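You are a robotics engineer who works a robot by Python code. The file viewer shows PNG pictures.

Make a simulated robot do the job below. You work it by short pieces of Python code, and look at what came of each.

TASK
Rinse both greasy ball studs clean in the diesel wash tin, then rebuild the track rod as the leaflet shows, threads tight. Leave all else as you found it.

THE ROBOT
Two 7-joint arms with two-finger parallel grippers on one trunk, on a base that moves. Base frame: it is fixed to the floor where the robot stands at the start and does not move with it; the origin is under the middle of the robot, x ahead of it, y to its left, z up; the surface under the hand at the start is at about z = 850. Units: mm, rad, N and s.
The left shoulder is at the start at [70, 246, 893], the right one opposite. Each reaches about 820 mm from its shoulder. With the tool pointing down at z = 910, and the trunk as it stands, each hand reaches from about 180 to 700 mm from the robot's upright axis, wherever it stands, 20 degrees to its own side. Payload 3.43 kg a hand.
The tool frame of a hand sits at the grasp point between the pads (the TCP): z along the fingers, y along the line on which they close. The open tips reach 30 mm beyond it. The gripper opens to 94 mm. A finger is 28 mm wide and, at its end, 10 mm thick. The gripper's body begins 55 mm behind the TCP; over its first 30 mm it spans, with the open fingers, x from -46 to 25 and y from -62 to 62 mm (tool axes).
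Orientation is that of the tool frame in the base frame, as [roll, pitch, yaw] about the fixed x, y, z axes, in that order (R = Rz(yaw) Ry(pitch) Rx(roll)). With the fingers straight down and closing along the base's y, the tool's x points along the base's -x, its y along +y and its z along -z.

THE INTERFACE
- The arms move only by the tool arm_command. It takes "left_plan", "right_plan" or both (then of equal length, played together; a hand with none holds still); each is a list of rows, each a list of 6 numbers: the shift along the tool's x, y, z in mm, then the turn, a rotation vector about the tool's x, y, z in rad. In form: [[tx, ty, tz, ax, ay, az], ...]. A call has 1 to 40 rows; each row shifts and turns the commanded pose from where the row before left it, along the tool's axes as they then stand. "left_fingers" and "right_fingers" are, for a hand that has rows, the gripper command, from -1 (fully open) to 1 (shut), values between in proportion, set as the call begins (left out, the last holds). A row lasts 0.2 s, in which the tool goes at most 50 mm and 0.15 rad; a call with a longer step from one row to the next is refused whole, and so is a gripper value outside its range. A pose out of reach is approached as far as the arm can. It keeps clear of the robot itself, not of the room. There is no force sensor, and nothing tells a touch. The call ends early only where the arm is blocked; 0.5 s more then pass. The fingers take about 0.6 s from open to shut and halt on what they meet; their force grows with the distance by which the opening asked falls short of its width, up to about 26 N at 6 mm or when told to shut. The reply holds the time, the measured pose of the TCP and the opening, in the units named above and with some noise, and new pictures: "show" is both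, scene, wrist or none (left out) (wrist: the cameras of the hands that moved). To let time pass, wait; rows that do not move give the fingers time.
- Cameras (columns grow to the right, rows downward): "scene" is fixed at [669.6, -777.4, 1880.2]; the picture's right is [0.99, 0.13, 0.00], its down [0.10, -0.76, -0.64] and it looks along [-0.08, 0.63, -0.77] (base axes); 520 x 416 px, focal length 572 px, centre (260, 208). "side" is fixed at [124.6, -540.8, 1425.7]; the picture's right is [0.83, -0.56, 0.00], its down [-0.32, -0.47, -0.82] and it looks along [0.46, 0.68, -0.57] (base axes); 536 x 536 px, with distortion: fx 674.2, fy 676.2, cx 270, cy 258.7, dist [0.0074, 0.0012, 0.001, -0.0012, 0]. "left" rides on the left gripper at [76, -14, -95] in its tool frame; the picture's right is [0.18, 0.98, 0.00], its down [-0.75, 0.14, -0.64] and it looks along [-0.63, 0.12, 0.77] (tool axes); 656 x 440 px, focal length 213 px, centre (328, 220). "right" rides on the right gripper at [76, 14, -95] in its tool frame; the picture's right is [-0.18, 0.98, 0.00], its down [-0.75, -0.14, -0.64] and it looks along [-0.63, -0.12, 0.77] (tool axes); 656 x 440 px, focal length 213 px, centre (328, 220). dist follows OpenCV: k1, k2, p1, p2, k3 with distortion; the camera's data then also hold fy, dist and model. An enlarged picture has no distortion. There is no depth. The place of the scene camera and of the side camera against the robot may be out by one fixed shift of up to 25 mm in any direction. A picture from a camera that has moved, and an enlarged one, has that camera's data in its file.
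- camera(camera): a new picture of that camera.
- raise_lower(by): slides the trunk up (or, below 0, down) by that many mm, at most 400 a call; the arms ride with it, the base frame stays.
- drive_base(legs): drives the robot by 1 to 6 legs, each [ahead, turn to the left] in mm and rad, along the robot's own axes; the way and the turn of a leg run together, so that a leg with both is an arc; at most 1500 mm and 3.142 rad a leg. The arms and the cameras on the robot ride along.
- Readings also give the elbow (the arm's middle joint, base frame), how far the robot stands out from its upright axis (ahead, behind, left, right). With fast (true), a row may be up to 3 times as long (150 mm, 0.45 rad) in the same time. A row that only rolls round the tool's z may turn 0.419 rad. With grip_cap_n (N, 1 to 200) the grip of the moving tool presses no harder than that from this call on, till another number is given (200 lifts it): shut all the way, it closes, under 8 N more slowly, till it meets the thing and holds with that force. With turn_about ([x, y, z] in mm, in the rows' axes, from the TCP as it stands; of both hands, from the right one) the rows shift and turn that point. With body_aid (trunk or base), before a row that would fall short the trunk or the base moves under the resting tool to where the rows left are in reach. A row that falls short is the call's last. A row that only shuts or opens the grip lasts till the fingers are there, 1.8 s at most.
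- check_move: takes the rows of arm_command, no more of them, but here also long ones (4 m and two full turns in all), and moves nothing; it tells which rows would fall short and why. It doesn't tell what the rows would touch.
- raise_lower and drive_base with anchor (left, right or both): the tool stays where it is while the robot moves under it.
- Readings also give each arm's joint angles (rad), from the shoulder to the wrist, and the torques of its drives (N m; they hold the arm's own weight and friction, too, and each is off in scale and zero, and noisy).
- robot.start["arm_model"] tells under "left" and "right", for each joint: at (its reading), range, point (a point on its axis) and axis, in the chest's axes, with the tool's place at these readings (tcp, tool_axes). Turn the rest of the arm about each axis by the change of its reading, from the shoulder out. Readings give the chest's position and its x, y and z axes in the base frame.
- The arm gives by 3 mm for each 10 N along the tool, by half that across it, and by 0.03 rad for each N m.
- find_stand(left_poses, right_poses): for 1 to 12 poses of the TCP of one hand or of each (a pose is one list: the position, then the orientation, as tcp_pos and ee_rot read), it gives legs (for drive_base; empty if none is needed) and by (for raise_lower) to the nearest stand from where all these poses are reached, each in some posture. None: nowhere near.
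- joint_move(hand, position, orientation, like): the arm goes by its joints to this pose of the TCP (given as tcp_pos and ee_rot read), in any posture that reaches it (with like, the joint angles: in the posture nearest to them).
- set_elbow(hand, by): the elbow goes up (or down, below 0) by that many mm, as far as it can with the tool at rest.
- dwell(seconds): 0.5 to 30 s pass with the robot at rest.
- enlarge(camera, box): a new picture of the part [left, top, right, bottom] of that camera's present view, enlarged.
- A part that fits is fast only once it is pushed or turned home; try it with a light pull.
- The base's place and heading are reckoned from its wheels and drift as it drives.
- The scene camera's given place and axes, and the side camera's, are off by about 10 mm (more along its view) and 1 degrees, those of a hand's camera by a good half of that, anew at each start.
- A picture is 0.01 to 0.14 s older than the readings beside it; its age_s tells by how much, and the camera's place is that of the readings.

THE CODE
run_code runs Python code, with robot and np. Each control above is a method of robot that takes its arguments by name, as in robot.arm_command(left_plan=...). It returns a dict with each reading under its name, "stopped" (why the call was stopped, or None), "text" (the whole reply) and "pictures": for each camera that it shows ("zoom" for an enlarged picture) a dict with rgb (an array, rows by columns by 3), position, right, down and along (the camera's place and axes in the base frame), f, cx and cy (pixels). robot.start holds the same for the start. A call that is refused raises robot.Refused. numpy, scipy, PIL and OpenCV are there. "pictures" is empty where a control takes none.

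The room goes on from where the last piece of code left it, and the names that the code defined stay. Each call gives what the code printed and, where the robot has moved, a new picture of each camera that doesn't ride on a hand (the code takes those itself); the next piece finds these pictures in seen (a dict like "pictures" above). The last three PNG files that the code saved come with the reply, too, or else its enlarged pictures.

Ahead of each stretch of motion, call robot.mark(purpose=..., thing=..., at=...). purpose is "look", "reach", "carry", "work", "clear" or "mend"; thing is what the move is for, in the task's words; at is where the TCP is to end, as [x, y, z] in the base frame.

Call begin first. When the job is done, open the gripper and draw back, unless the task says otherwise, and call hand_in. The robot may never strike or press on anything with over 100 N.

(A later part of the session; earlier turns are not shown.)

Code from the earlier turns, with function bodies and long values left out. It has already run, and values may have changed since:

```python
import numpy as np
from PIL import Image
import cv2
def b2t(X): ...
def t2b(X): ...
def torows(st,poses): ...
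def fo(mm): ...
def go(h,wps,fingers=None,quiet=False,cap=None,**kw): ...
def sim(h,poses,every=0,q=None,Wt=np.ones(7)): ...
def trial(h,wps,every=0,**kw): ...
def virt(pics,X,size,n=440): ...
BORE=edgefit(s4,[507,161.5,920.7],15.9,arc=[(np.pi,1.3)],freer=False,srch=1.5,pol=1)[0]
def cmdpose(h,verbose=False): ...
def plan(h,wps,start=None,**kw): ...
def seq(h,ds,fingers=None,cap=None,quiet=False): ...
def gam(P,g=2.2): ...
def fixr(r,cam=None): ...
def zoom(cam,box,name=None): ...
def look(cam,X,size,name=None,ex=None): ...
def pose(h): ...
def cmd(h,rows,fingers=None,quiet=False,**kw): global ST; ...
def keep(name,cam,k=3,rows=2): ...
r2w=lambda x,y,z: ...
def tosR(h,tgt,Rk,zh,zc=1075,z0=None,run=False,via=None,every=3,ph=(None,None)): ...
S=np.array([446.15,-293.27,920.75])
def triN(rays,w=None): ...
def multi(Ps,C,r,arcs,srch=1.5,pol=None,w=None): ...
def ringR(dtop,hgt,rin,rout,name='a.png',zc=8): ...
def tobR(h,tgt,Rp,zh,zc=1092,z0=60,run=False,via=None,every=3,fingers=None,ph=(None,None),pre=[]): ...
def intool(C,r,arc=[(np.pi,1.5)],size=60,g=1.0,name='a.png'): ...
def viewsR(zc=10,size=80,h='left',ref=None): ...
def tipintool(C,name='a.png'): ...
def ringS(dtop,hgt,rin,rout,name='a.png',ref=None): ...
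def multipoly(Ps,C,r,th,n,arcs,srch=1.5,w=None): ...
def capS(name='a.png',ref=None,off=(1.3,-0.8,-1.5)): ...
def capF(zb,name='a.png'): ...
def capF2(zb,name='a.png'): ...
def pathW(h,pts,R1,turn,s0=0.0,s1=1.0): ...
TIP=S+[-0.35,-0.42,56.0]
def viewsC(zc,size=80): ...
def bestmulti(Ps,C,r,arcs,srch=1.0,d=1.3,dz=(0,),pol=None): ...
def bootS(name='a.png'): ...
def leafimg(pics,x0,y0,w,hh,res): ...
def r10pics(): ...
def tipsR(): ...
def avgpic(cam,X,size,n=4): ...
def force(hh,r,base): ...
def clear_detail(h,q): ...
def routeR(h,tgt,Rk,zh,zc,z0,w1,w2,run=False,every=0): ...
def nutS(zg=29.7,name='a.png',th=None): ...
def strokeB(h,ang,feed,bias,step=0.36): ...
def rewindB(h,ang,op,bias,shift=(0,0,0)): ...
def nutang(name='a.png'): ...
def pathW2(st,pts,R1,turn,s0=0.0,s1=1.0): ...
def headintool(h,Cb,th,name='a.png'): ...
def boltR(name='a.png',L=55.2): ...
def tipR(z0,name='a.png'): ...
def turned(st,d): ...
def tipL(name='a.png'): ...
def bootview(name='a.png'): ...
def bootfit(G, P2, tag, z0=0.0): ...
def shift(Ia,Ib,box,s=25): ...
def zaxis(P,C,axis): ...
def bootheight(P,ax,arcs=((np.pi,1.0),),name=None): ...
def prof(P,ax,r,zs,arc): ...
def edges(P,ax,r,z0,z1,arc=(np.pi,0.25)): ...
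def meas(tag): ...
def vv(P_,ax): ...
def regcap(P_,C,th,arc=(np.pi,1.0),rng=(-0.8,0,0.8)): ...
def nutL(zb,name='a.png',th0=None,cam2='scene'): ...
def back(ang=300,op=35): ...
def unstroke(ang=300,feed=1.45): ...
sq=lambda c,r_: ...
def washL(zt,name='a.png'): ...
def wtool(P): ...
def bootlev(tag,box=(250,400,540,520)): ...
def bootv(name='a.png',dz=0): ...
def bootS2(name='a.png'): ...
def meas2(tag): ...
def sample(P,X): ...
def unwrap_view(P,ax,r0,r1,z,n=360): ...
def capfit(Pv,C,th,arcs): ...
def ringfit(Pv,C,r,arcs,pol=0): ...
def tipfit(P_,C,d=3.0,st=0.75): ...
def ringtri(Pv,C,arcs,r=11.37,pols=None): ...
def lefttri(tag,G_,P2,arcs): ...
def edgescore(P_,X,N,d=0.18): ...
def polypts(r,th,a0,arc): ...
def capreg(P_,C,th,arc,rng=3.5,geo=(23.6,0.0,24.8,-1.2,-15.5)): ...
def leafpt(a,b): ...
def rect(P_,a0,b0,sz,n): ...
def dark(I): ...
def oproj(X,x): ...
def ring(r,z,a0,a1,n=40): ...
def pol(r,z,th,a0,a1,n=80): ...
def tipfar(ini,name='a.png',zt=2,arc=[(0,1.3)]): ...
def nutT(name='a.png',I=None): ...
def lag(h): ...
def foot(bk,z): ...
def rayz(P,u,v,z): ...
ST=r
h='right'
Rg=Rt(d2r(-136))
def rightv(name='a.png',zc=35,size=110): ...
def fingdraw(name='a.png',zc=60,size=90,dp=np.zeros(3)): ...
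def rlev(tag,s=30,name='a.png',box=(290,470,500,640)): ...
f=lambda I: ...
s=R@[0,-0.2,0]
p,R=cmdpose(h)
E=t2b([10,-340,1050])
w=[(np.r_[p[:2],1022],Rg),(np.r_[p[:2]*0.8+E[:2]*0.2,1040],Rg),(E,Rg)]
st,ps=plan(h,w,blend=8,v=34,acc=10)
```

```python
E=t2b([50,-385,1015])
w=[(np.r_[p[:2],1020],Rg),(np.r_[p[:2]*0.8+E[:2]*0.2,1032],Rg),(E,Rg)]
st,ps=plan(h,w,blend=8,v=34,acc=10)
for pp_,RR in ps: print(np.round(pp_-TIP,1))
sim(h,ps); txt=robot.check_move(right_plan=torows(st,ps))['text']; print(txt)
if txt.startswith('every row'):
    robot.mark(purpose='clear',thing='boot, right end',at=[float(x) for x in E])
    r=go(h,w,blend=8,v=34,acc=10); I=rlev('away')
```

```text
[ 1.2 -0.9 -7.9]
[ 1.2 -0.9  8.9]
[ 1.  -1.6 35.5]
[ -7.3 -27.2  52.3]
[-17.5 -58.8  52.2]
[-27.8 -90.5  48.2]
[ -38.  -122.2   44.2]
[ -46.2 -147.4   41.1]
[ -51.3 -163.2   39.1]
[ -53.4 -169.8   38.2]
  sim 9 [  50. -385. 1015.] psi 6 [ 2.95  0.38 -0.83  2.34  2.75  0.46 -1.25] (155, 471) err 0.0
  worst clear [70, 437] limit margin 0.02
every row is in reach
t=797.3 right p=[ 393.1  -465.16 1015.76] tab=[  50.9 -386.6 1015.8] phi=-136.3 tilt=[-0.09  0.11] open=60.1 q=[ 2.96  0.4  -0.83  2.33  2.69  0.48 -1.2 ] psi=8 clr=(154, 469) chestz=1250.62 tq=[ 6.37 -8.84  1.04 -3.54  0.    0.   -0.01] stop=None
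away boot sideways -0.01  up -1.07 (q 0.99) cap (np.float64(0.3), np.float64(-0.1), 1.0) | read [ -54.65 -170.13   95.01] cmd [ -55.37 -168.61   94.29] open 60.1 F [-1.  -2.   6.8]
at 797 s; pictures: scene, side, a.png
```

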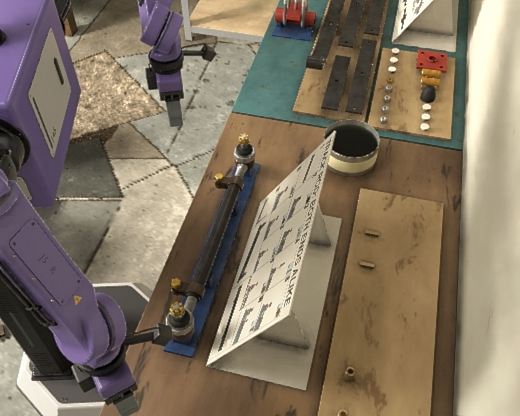

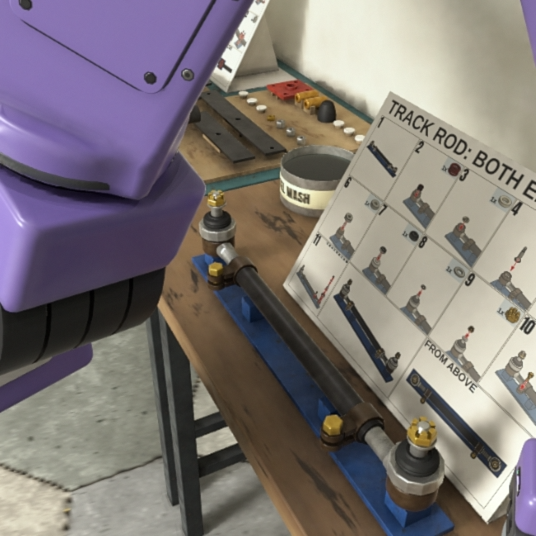

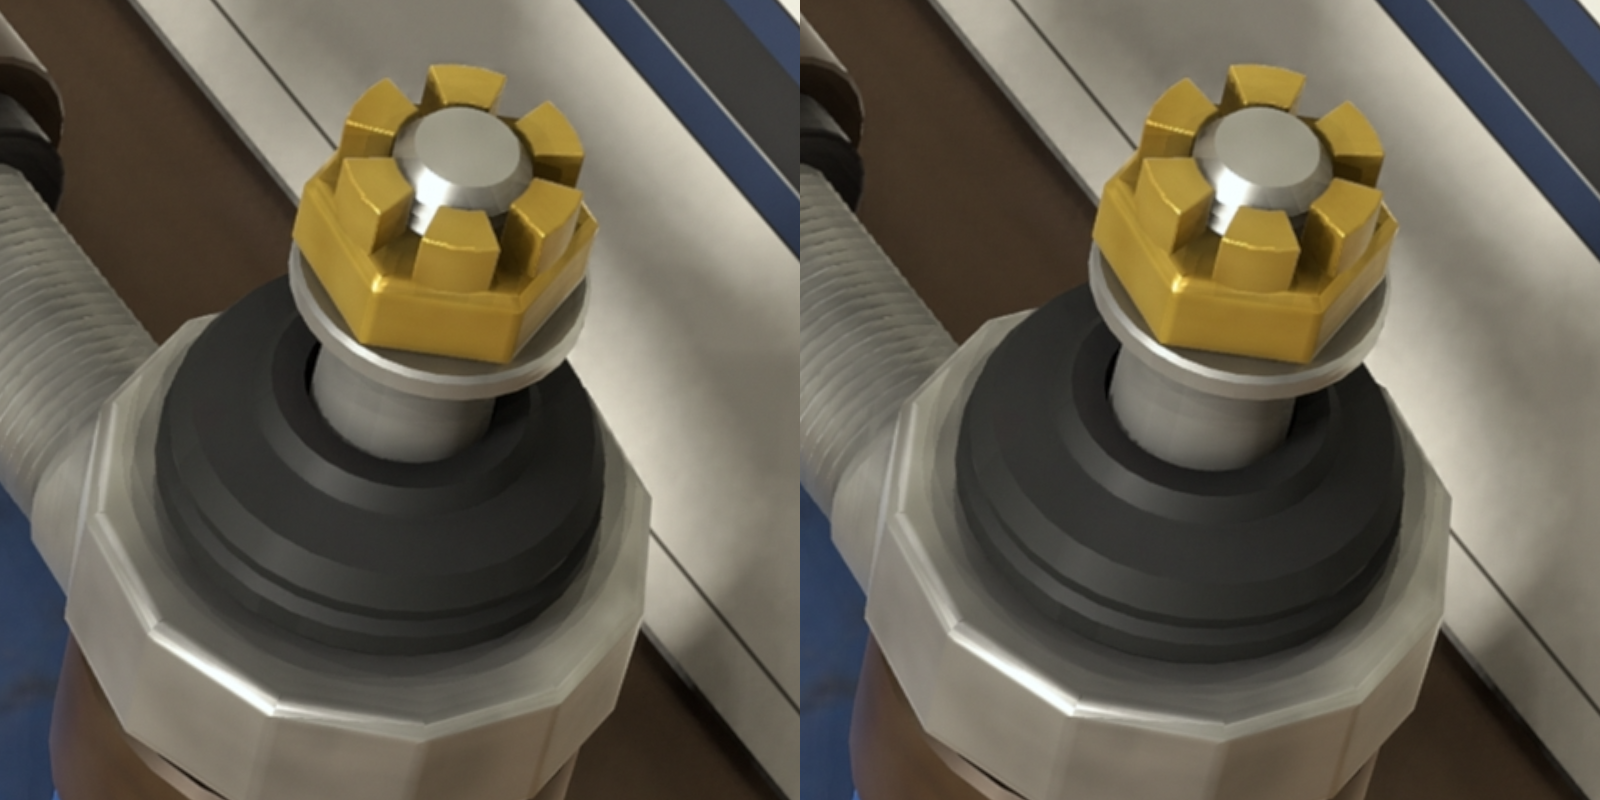

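```python
I5=bootlev('final left')
a=robot.start['pictures']['scene']['rgb']; b=robot.camera(camera='scene')['pictures']['scene']['rgb']
Image.fromarray(cv2.resize(np.hstack([a,b]),None,fx=1.9,fy=1.9,interpolation=cv2.INTER_CUBIC)).save('a.png')
z1=robot.enlarge(camera='side',box=[170,180,470,536])['pictures']['zoom']['rgb']; z2=robot.enlarge(camera='side',box=[280,80,536,520])['pictures']['zoom']['rgb']
print(z1.shape,z2.shape)
def rs(x,H=1000): return cv2.resize(x,(int(x.shape[1]*H/x.shape[0]),H),interpolation=cv2.INTER_CUBIC)
Image.fromarray(np.hstack([rs(z1),rs(z2)])).save('b.png')
ims=[]
for X in (BORE+[0,0,10],S+[0,0,10]):
    C=X+0.16*((S if X[1]>0 else BORE)+[0,0,10]-X)*0.6
    ims.append(np.hstack([virt([gam(look(c,C,170),1.1)],C,170,700)['rgb'] for c in ('scene','side')]))
Image.fromarray(np.vstack(ims)).save('c.png')
```

```text
final left boot shift vs first fit [0.24 0.63] 0.92 cap [0.29 0.06] 0.79
(536, 536, 3) (536, 536, 3)
at 797 s; pictures: a.png, b.png, c.png
```

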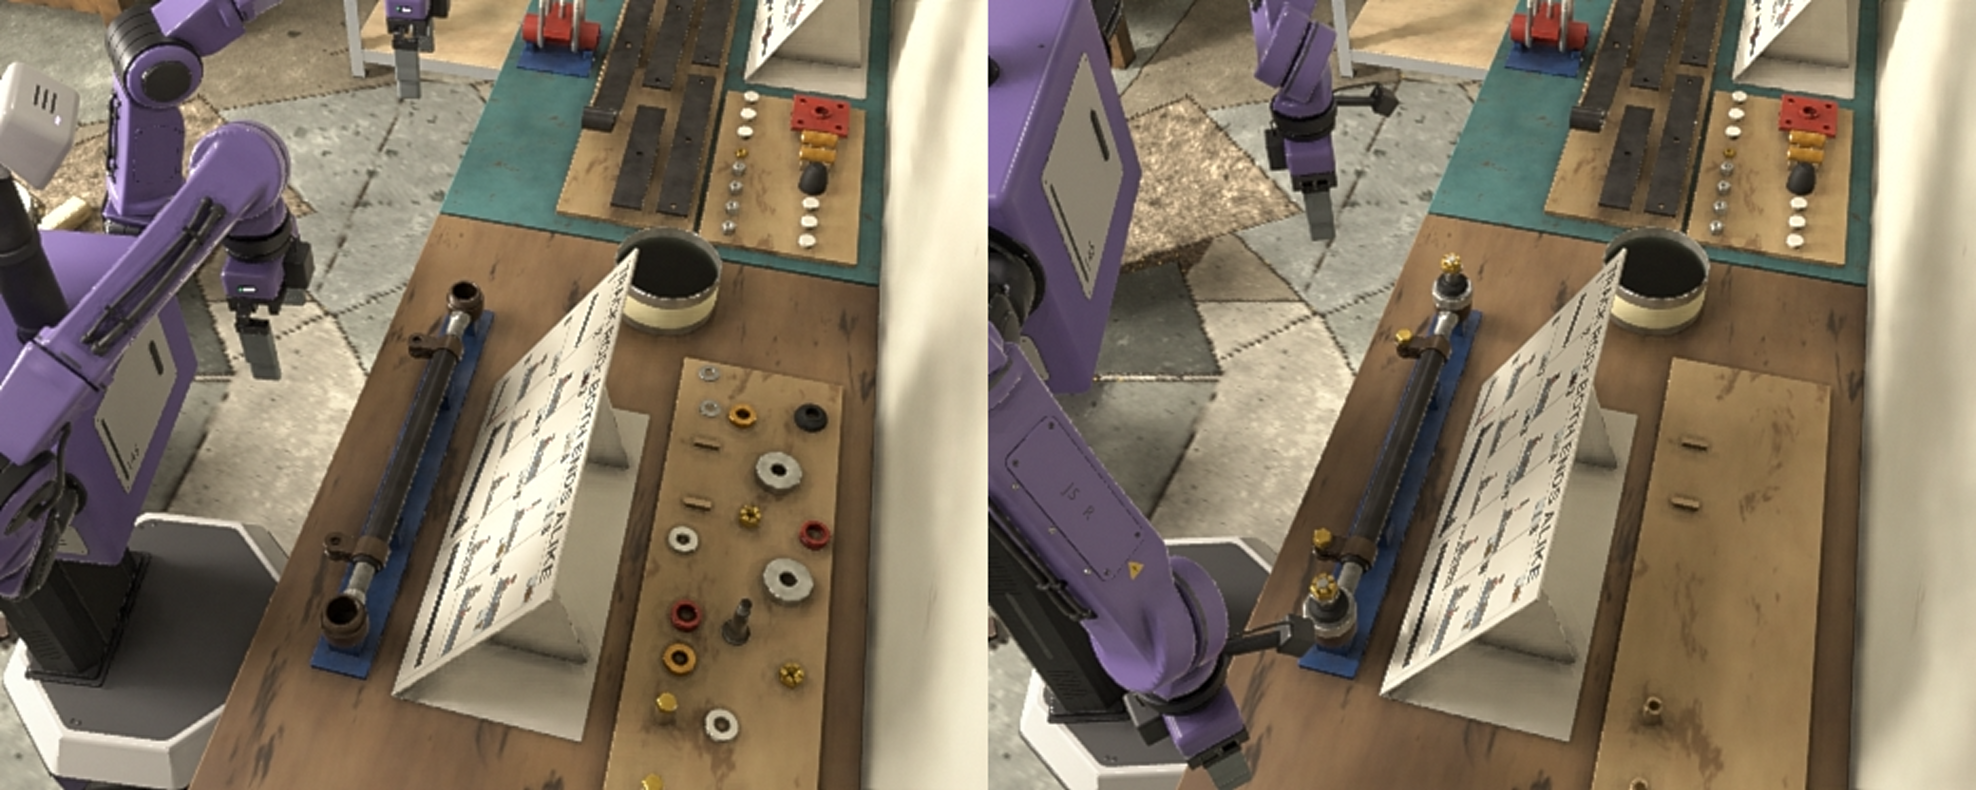

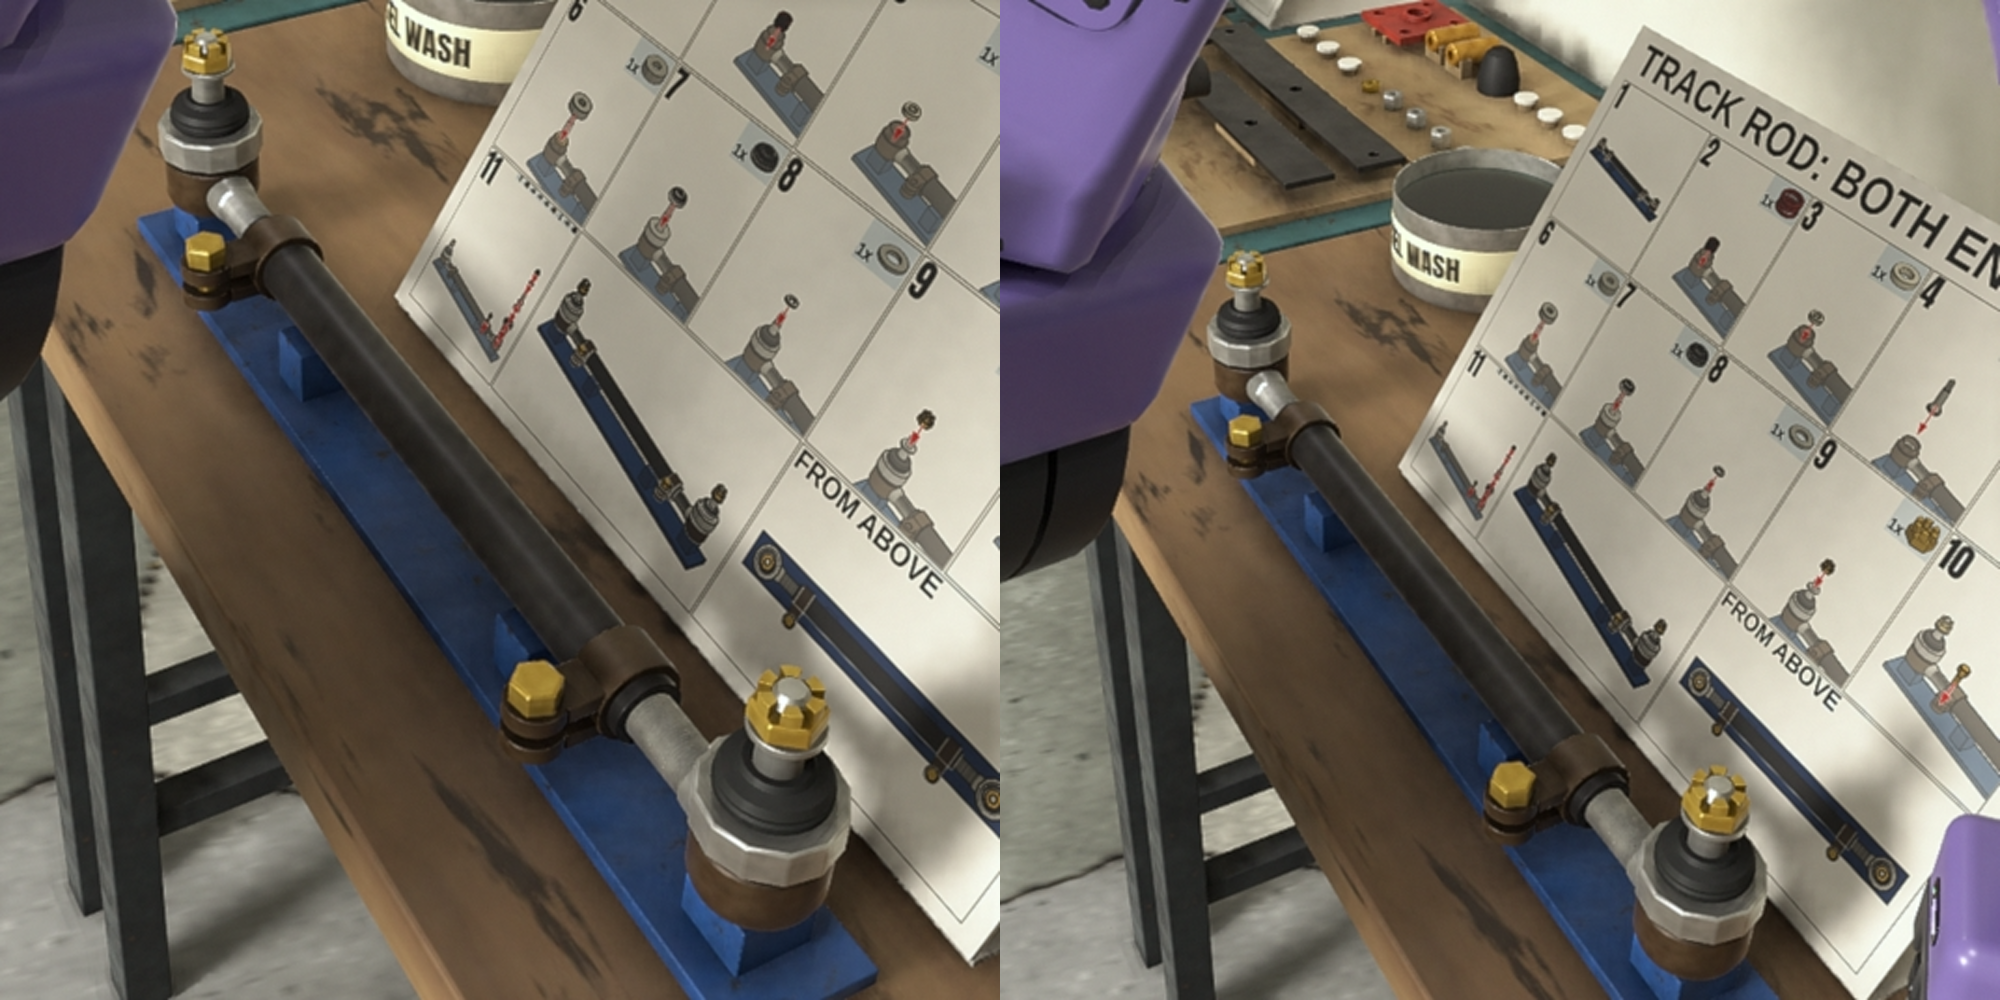

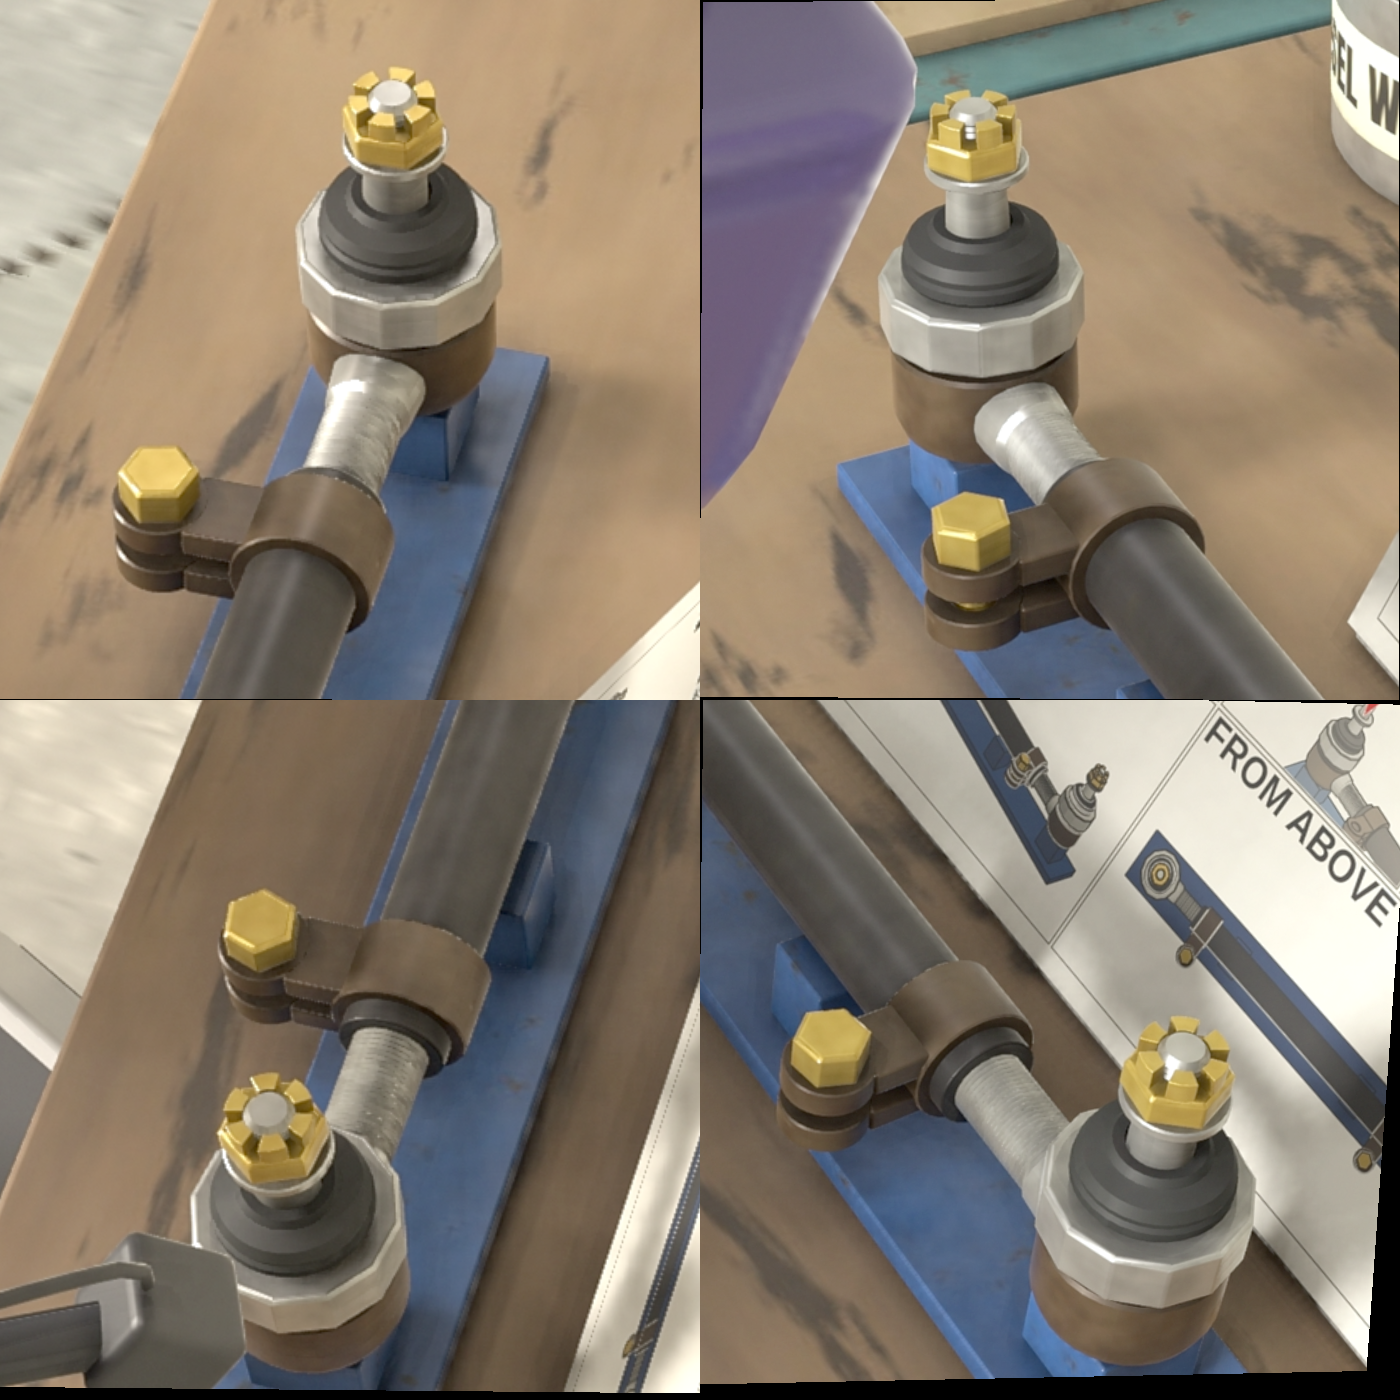

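```python
robot.mark(purpose='clear',thing='track rod',at=[float(x) for x in ST['right_tcp_pos']])
ST=fixr(robot.arm_command(left_plan=[[0]*6],right_plan=[[0]*6],left_fingers=-1,right_fingers=-1))
print(ST['stopped'],ST['left_opening'],ST['right_opening'],np.round(b2t(ST['left_tcp_pos'])),np.round(b2t(ST['right_tcp_pos'])))
I=rlev('final right'); I5=bootlev('final left')
```

```text
None 93.6 94.2 [ -46.  209. 1072.] [  52. -386. 1015.]
final right boot sideways -0.00  up -1.07 (q 0.99) cap (np.float64(0.3), np.float64(-0.1), 1.0) | read [ -53.74 -169.24   94.61] cmd [ -55.37 -168.61   94.29] open 94.2 F [-0.9 -2.   6.3]
final left boot shift vs first fit [0.24 0.63] 0.92 cap [0.29 0.07] 0.79
at 798 s; pictures: scene, side, a.png
```

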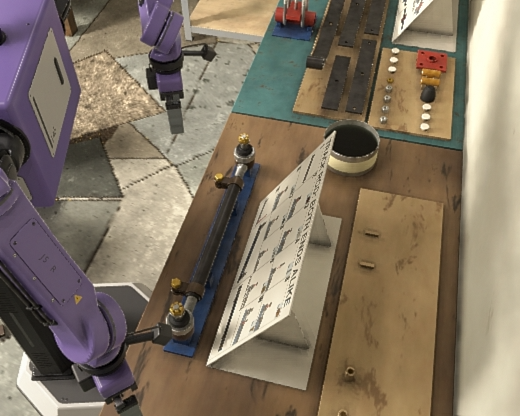

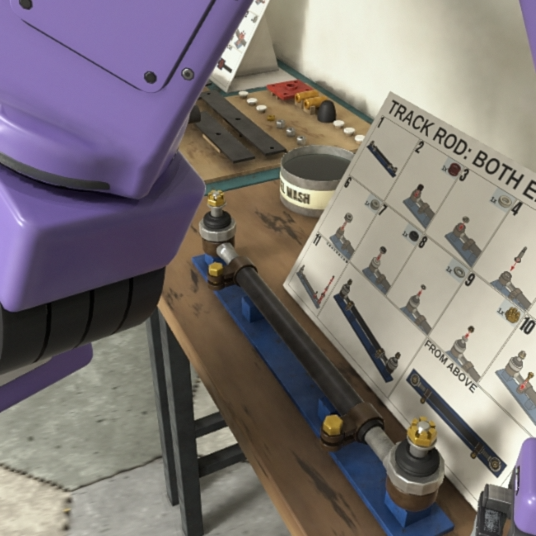

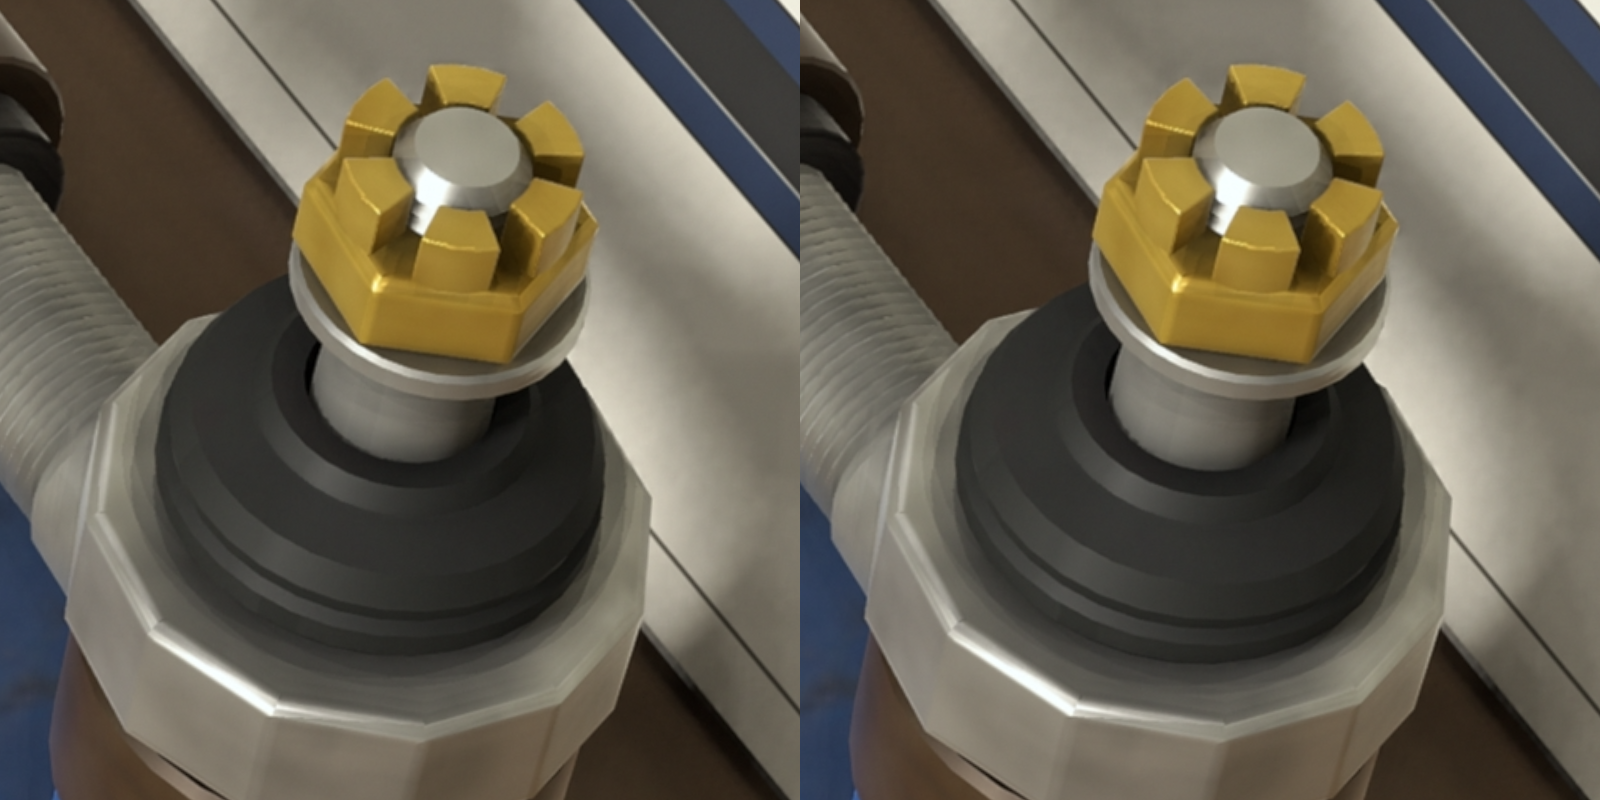

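Request:
hand_in()

```text
Handed in.
```

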